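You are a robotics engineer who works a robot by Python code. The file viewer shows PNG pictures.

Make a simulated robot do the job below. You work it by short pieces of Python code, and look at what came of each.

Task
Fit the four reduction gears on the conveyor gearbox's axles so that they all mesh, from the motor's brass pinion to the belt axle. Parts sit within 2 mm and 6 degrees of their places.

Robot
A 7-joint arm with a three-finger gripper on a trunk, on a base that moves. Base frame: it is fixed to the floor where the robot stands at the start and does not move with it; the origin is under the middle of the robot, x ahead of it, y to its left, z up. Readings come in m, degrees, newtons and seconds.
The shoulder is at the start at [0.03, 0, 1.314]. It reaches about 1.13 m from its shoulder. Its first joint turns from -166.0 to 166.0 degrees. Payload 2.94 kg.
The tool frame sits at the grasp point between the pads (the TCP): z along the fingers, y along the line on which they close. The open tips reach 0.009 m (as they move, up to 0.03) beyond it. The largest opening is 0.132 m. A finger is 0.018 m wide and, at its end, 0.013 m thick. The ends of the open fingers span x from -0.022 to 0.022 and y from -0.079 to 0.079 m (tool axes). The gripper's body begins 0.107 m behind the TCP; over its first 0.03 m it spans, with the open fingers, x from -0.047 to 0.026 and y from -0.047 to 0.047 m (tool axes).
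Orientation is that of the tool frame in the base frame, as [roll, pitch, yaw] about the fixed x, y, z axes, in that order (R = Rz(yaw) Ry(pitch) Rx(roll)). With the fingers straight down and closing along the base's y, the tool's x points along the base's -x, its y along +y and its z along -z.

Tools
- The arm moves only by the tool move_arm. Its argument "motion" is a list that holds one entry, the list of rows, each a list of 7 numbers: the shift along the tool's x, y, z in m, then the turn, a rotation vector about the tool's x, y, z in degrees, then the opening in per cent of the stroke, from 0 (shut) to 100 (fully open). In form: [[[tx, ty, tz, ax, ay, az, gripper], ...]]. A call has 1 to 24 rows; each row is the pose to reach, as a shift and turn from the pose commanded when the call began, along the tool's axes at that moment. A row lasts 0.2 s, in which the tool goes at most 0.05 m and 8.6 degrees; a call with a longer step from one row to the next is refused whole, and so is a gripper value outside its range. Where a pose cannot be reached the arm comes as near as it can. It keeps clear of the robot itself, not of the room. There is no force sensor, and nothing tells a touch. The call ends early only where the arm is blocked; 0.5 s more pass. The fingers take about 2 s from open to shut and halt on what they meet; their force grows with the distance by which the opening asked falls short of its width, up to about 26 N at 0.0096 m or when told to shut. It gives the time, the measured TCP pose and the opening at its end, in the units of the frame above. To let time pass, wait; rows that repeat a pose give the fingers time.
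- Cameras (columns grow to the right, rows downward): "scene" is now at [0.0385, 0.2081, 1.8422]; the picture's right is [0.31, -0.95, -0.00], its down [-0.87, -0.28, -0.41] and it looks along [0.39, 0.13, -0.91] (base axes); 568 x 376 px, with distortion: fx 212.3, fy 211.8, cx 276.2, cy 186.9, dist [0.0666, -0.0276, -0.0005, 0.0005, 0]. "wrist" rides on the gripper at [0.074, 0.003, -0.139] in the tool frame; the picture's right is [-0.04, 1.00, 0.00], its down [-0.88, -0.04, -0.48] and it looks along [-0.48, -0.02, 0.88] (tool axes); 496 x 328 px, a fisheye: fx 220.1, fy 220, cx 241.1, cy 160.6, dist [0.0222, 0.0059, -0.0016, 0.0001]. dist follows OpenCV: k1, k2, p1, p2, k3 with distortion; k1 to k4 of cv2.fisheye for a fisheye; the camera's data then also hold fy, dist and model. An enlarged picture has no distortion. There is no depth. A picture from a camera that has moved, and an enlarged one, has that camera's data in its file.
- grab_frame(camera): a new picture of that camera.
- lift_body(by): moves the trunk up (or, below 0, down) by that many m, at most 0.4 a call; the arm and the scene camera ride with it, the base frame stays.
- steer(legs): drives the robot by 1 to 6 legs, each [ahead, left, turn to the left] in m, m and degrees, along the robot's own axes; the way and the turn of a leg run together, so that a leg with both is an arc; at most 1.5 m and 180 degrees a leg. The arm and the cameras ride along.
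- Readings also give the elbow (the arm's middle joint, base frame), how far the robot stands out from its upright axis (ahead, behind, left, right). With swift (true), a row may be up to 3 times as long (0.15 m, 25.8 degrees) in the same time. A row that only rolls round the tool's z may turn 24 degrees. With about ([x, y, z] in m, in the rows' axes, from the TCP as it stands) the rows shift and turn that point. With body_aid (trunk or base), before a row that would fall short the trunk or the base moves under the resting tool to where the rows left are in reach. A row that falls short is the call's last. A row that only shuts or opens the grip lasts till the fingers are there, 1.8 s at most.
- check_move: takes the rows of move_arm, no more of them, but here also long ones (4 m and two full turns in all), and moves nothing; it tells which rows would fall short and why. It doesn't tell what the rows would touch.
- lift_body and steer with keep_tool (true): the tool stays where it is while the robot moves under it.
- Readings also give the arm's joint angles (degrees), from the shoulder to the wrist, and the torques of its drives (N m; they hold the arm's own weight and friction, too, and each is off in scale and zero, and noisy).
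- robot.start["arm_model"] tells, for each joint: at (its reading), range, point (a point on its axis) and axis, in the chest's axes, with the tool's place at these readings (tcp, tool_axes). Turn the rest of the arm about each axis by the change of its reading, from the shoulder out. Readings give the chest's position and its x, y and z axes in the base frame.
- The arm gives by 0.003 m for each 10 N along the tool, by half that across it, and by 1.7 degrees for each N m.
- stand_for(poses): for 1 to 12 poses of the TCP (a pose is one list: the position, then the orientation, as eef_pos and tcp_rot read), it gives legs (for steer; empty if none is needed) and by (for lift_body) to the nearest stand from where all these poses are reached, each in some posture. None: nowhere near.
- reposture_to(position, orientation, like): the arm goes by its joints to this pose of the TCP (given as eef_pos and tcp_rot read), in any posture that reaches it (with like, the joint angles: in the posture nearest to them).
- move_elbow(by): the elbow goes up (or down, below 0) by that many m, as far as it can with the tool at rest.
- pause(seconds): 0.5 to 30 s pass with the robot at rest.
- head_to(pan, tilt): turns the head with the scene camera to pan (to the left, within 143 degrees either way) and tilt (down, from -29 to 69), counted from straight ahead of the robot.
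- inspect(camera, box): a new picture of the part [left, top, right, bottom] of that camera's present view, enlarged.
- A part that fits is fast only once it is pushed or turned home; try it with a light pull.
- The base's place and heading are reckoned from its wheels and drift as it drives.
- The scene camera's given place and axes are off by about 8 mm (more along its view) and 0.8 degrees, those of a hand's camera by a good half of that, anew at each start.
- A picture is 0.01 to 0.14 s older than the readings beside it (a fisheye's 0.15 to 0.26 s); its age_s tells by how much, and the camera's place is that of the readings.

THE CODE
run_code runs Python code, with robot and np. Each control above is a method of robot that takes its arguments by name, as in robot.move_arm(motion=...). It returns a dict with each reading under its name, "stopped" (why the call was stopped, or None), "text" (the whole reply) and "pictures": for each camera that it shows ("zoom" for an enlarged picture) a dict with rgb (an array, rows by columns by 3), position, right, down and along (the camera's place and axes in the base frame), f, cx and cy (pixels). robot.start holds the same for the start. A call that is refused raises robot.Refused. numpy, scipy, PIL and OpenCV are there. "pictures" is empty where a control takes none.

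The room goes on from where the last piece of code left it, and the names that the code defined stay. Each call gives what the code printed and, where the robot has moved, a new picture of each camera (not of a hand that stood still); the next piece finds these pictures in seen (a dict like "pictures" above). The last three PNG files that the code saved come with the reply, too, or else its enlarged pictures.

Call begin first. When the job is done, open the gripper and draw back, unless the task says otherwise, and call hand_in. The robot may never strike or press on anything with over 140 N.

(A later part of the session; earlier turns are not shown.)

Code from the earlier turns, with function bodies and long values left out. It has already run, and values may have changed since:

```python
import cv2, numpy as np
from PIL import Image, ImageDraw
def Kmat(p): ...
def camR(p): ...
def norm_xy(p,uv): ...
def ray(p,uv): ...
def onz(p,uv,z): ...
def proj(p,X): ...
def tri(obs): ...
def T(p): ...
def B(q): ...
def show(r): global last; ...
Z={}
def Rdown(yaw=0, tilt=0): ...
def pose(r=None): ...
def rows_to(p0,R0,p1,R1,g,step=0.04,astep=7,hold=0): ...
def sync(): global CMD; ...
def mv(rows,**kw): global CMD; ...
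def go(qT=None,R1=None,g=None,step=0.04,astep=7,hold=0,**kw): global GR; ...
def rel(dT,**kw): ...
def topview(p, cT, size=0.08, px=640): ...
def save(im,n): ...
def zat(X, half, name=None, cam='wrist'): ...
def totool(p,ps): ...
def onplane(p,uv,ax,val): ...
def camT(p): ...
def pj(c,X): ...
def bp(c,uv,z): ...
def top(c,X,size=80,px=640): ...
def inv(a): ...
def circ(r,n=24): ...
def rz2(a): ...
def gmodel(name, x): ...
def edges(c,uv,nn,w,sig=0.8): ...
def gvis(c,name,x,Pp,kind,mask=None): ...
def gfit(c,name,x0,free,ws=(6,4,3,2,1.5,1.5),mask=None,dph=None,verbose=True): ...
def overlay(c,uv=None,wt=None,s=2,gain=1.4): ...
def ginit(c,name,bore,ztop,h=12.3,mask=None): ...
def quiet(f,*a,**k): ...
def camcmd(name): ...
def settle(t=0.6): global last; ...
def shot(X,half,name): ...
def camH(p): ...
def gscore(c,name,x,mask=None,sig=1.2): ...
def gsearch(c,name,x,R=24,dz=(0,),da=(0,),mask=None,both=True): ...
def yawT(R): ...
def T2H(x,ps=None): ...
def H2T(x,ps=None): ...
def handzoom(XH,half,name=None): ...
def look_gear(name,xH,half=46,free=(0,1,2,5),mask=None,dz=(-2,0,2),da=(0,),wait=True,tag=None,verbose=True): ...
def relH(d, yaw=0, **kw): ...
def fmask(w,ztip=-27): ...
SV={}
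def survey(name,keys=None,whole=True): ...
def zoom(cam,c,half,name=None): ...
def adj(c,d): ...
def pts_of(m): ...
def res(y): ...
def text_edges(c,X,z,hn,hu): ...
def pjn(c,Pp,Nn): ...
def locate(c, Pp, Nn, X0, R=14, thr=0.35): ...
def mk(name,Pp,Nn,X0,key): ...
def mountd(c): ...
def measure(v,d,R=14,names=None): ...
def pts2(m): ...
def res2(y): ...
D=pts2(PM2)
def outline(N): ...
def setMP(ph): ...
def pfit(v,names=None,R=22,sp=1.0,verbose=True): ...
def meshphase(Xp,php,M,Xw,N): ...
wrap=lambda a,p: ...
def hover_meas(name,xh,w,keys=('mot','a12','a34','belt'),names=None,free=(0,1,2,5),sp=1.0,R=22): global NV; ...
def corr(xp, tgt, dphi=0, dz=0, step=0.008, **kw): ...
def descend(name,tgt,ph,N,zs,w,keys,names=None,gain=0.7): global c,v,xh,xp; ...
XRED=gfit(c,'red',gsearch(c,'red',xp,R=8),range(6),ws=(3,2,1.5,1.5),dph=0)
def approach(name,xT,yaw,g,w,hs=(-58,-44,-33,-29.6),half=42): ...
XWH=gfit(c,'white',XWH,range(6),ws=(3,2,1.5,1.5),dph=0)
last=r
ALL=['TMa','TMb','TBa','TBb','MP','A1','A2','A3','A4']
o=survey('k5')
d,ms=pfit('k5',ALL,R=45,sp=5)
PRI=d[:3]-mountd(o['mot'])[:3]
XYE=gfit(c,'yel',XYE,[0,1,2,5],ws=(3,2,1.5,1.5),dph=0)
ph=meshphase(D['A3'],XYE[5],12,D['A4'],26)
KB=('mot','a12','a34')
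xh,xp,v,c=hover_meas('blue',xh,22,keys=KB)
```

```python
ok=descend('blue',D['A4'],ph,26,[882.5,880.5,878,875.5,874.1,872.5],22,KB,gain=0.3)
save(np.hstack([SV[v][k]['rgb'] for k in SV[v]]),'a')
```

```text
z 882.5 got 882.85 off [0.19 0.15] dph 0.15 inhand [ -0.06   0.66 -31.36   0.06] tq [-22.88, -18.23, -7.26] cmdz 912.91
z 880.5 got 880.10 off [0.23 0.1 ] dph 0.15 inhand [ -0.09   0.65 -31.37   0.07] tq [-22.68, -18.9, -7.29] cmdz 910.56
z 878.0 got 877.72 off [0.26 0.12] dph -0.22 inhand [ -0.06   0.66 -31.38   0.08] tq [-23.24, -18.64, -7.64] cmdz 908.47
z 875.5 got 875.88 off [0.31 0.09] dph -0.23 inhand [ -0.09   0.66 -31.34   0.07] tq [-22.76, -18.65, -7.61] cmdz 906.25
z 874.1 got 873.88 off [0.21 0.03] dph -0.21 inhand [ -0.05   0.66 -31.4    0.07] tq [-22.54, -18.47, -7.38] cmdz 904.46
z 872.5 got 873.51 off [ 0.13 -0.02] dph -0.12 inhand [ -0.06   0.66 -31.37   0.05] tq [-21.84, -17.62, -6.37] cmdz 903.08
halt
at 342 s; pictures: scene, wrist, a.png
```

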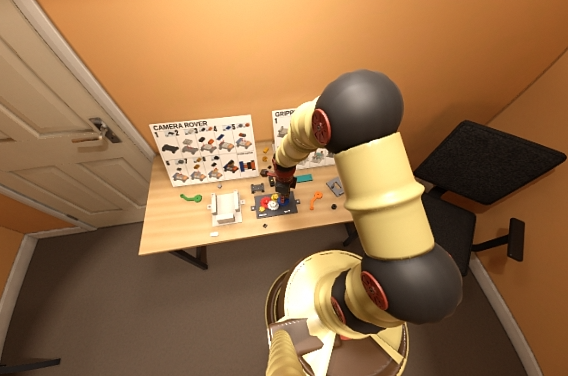

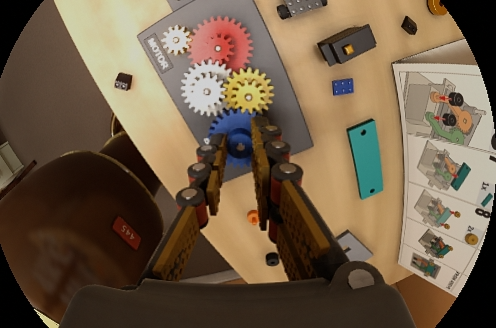

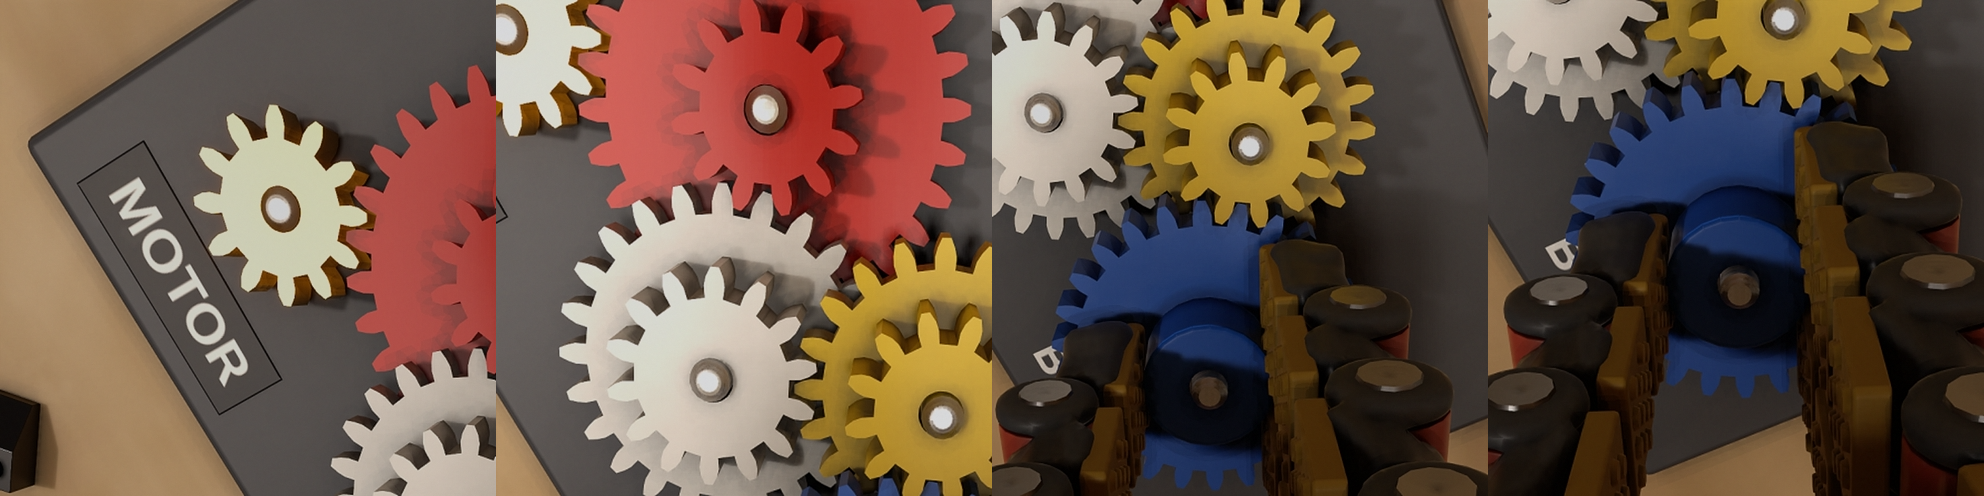

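```python
quiet(rel,[0,0,0.0013])
r=mv([[0,0,0,0,0,0,23]]*3);GR=23
quiet(rel,[0,0,0.02],step=0.005);quiet(rel,[0,0,0.05],step=0.02)
quiet(go,[0.72,-0.01,0.98],Rdown(0),astep=7)
quiet(go,[0.76,0.0,0.97],g=70,hold=5)
o=survey('k6');d,ms=pfit('k6',ALL,R=30,sp=2)
FIN={}
for n,x0,ax in(('red',XRED,1),('white',XWH,2),('yel',XYE,3),('blue',xp,4)):
    c=adj(camT(zat(B(x0[:3]/1000),36)),d)
    x=gfit(c,n,x0,range(6),ws=(3,2,1.5,1.5),dph=0,verbose=False);FIN[n]=x
    print(n,'off axle mm',(x[:2]-D['A%d'%ax][:2]).round(2),'above collar mm %.2f'%(x[2]-8-D['C%d'%ax][2]),'tilt',x[3:5].round(2))
xm=gfit(adj(o['mot'],d),'motor',np.r_[D['MP'],0,0,0,-1,0],[0,1,2,6],ws=(3,2,1.5),verbose=False)
for (Xp,pp,M),n,N in(((xm,xm[6],12),'red',28),((FIN['red'],FIN['red'][5],12),'white',24),((FIN['white'],FIN['white'][5],14),'yel',20),((FIN['yel'],FIN['yel'][5],12),'blue',26)):
    print(n,'centre dist %.2f'%np.linalg.norm(Xp[:2]-FIN[n][:2]),'nominal',M+N,'phase err deg %.2f'%wrap(meshphase(Xp,pp,M,FIN[n],N)-FIN[n][5],360/N))
p1=zat(B([0.688,0.008,0.855]),66)
quiet(go,[0.60,0.0,0.98],Rdown(0,20));settle()
p2=zat(B([0.688,0.008,0.855]),52)
save(np.hstack([cv2.resize(p['rgb'],None,fx=1.8,fy=1.8,interpolation=cv2.INTER_CUBIC) for p in(p1,p2)]),'a')
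```

```text
t 343.2 stop None pos [0.6125, 0.3032, 0.9052] T [ 0.6825 -0.0365  0.9052] rot [-179.9, 0.3, 95.4] w 0.0302
   meas-cmd mm (T) [-0.471   0.6368  0.8161] deg [-0.3079  0.0721  0.292 ]
pfit ['TMa', 'TMb', 'TBa', 'TBb', 'A1', 'A2', 'A3', 'A4', 'MP'] [ 0.62  0.95  0.65 -0.02  0.01  0.1 ] rms 0.63
red off axle mm [0.01 0.02] above collar mm 1.15 tilt [-0.14  0.11]
white off axle mm [ 0.04 -0.27] above collar mm 0.80 tilt [-0.1   0.17]
yel off axle mm [0.   0.04] above collar mm 0.76 tilt [-0.06  0.16]
blue off axle mm [0.08 0.07] above collar mm 0.73 tilt [0.63 0.11]
red centre dist 39.84 nominal 40 phase err deg 0.22
white centre dist 36.08 nominal 36 phase err deg 0.69
yel centre dist 33.79 nominal 34 phase err deg -0.04
blue centre dist 37.91 nominal 38 phase err deg -0.90
at 354 s; pictures: scene, wrist, a.png
```

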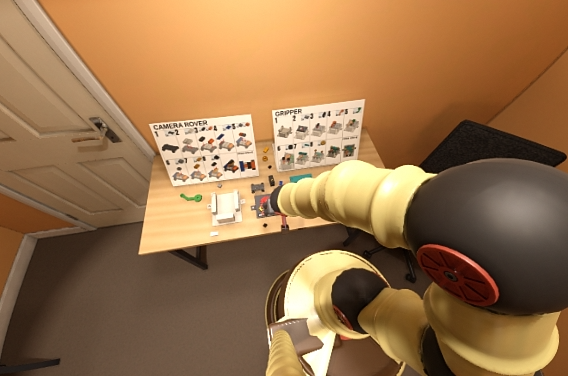

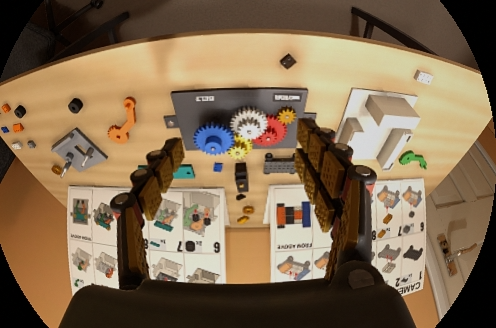

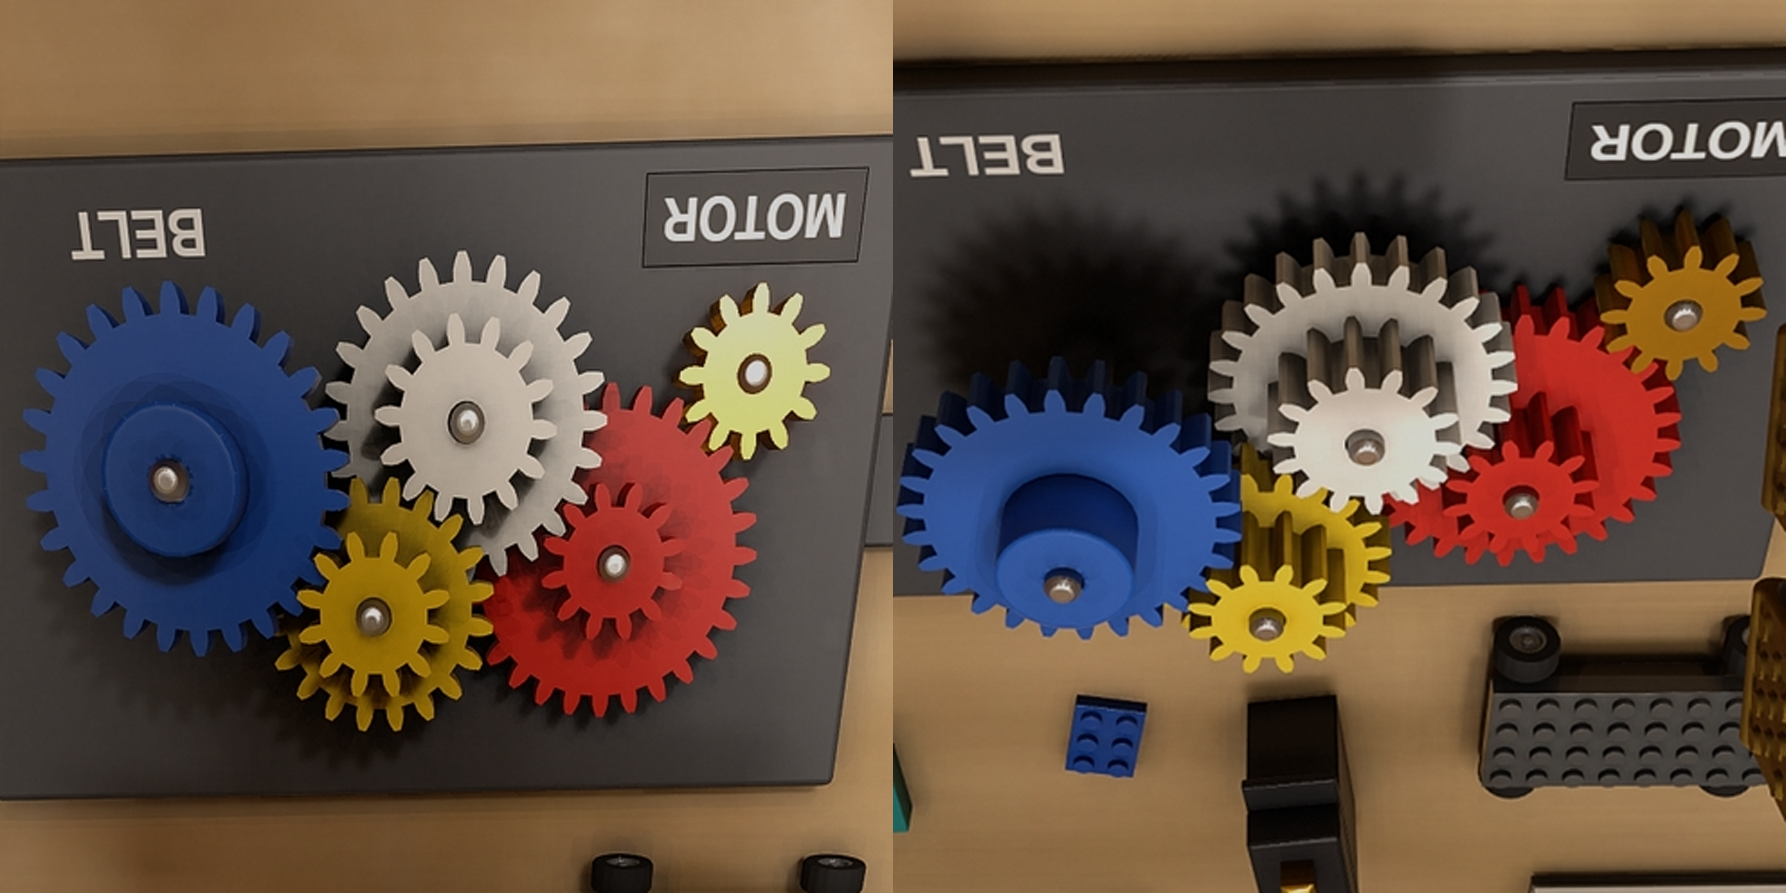

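```python
o=survey('k7');d,ms=pfit('k7',['TMa','TMb','TBa','TBb','MP'],R=35,sp=2)
for n,ax in(('red',1),('white',2),('yel',3),('blue',4)):
    c=adj(camT(zat(B(FIN[n][:3]/1000),32)),d);x=FIN[n].copy();x[2]-=0.5
    x=gfit(c,n,x,[2,5],ws=(3,2,1.5,1.5),dph=0,verbose=False)
    print(n,'underside above collar mm %.2f'%(x[2]-8-D['C%d'%ax][2]))
quiet(go,[0.64,-0.1,1.08],Rdown(0))
quiet(go,[0.58,-0.42,1.12],Rdown(0),g=100,hold=6);settle();print(last['gripper_width'],last['eef_pos'])
f=robot.grab_frame(camera='scene')['pictures']['scene']
pe=zoom('scene',proj(f,B([0.8,0,0.86])),150)
save(np.vstack([cv2.resize(pe['rgb'],None,fx=2,fy=2,interpolation=cv2.INTER_CUBIC),cv2.resize(np.array(Image.open('002_zoom.png').convert('RGB')),(pe['rgb'].shape[1]*2,pe['rgb'].shape[0]*2),interpolation=cv2.INTER_CUBIC)]),'a')
```

```text
pfit ['TMa', 'TMb', 'TBa', 'TBb', 'MP'] [-0.04  0.38  0.97 -0.04 -0.03  0.07] rms 0.37
red underside above collar mm 0.71
white underside above collar mm 0.74
yel underside above collar mm 0.59
blue underside above collar mm 0.41
0.132 [0.712, -0.0796, 1.1199]
Traceback (most recent call last):
  File "code62", line 11, in <module>
    save(np.vstack([cv2.resize(pe['rgb'],None,fx=2,fy=2,interpolation=cv2.INTER_CUBIC),cv2.resize(np.array(Image.open('002_zoom.png').convert('RGB')),(pe['rgb'].shape[1]*2,pe['rgb'].shape[0]*2),interpolation=cv2.INTER_CUBIC)]),'a')
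                                                                                                           ~~~~~~~~~~^^^^^^^^^^^^^^^^
FileNotFoundError: [Errno 2] No such file or directory: '002_zoom.png'
at 360 s; pictures: scene, wrist, 1040_zoom.png, 1042_zoom.png, 1047_zoom.png
```

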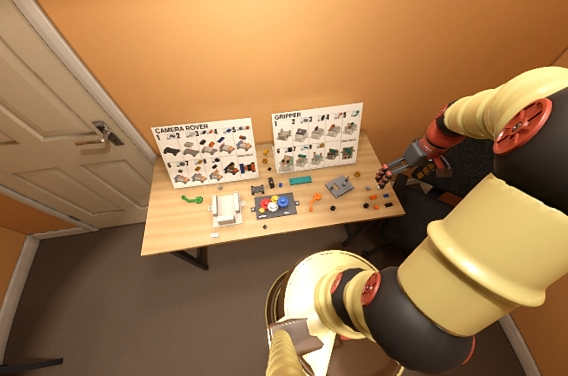

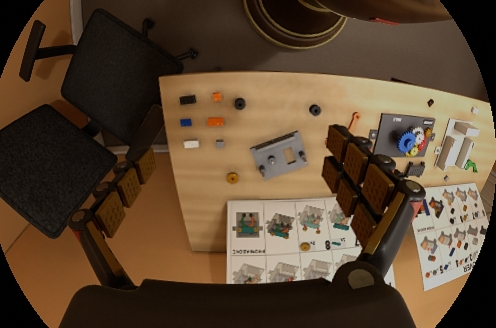

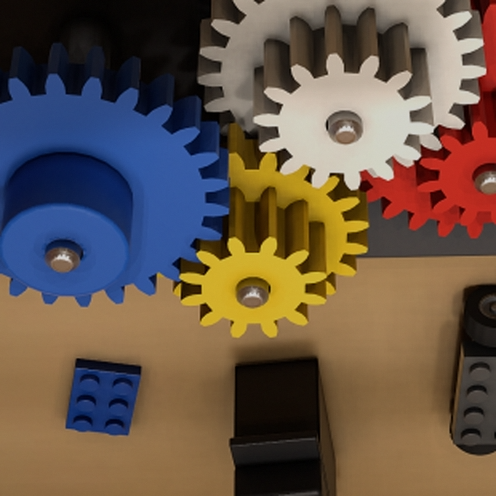

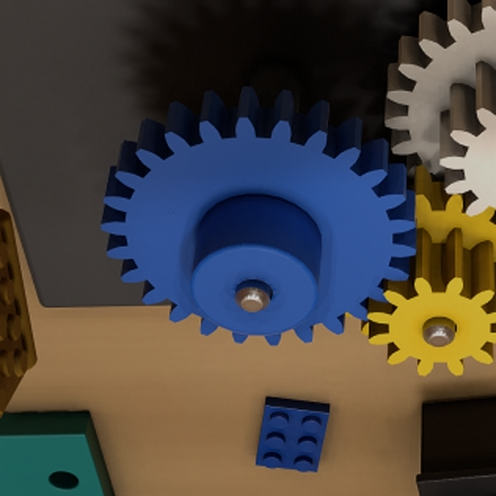

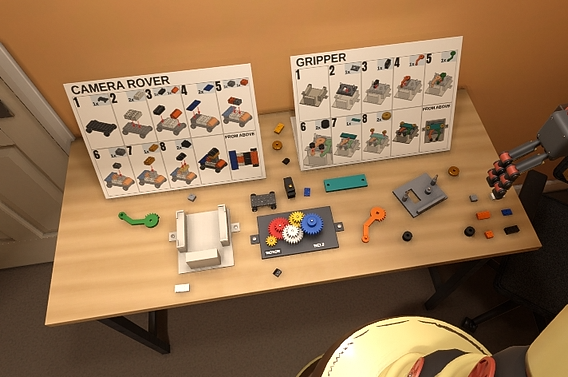

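Request:
hand_in()

```text
Handed in.
```

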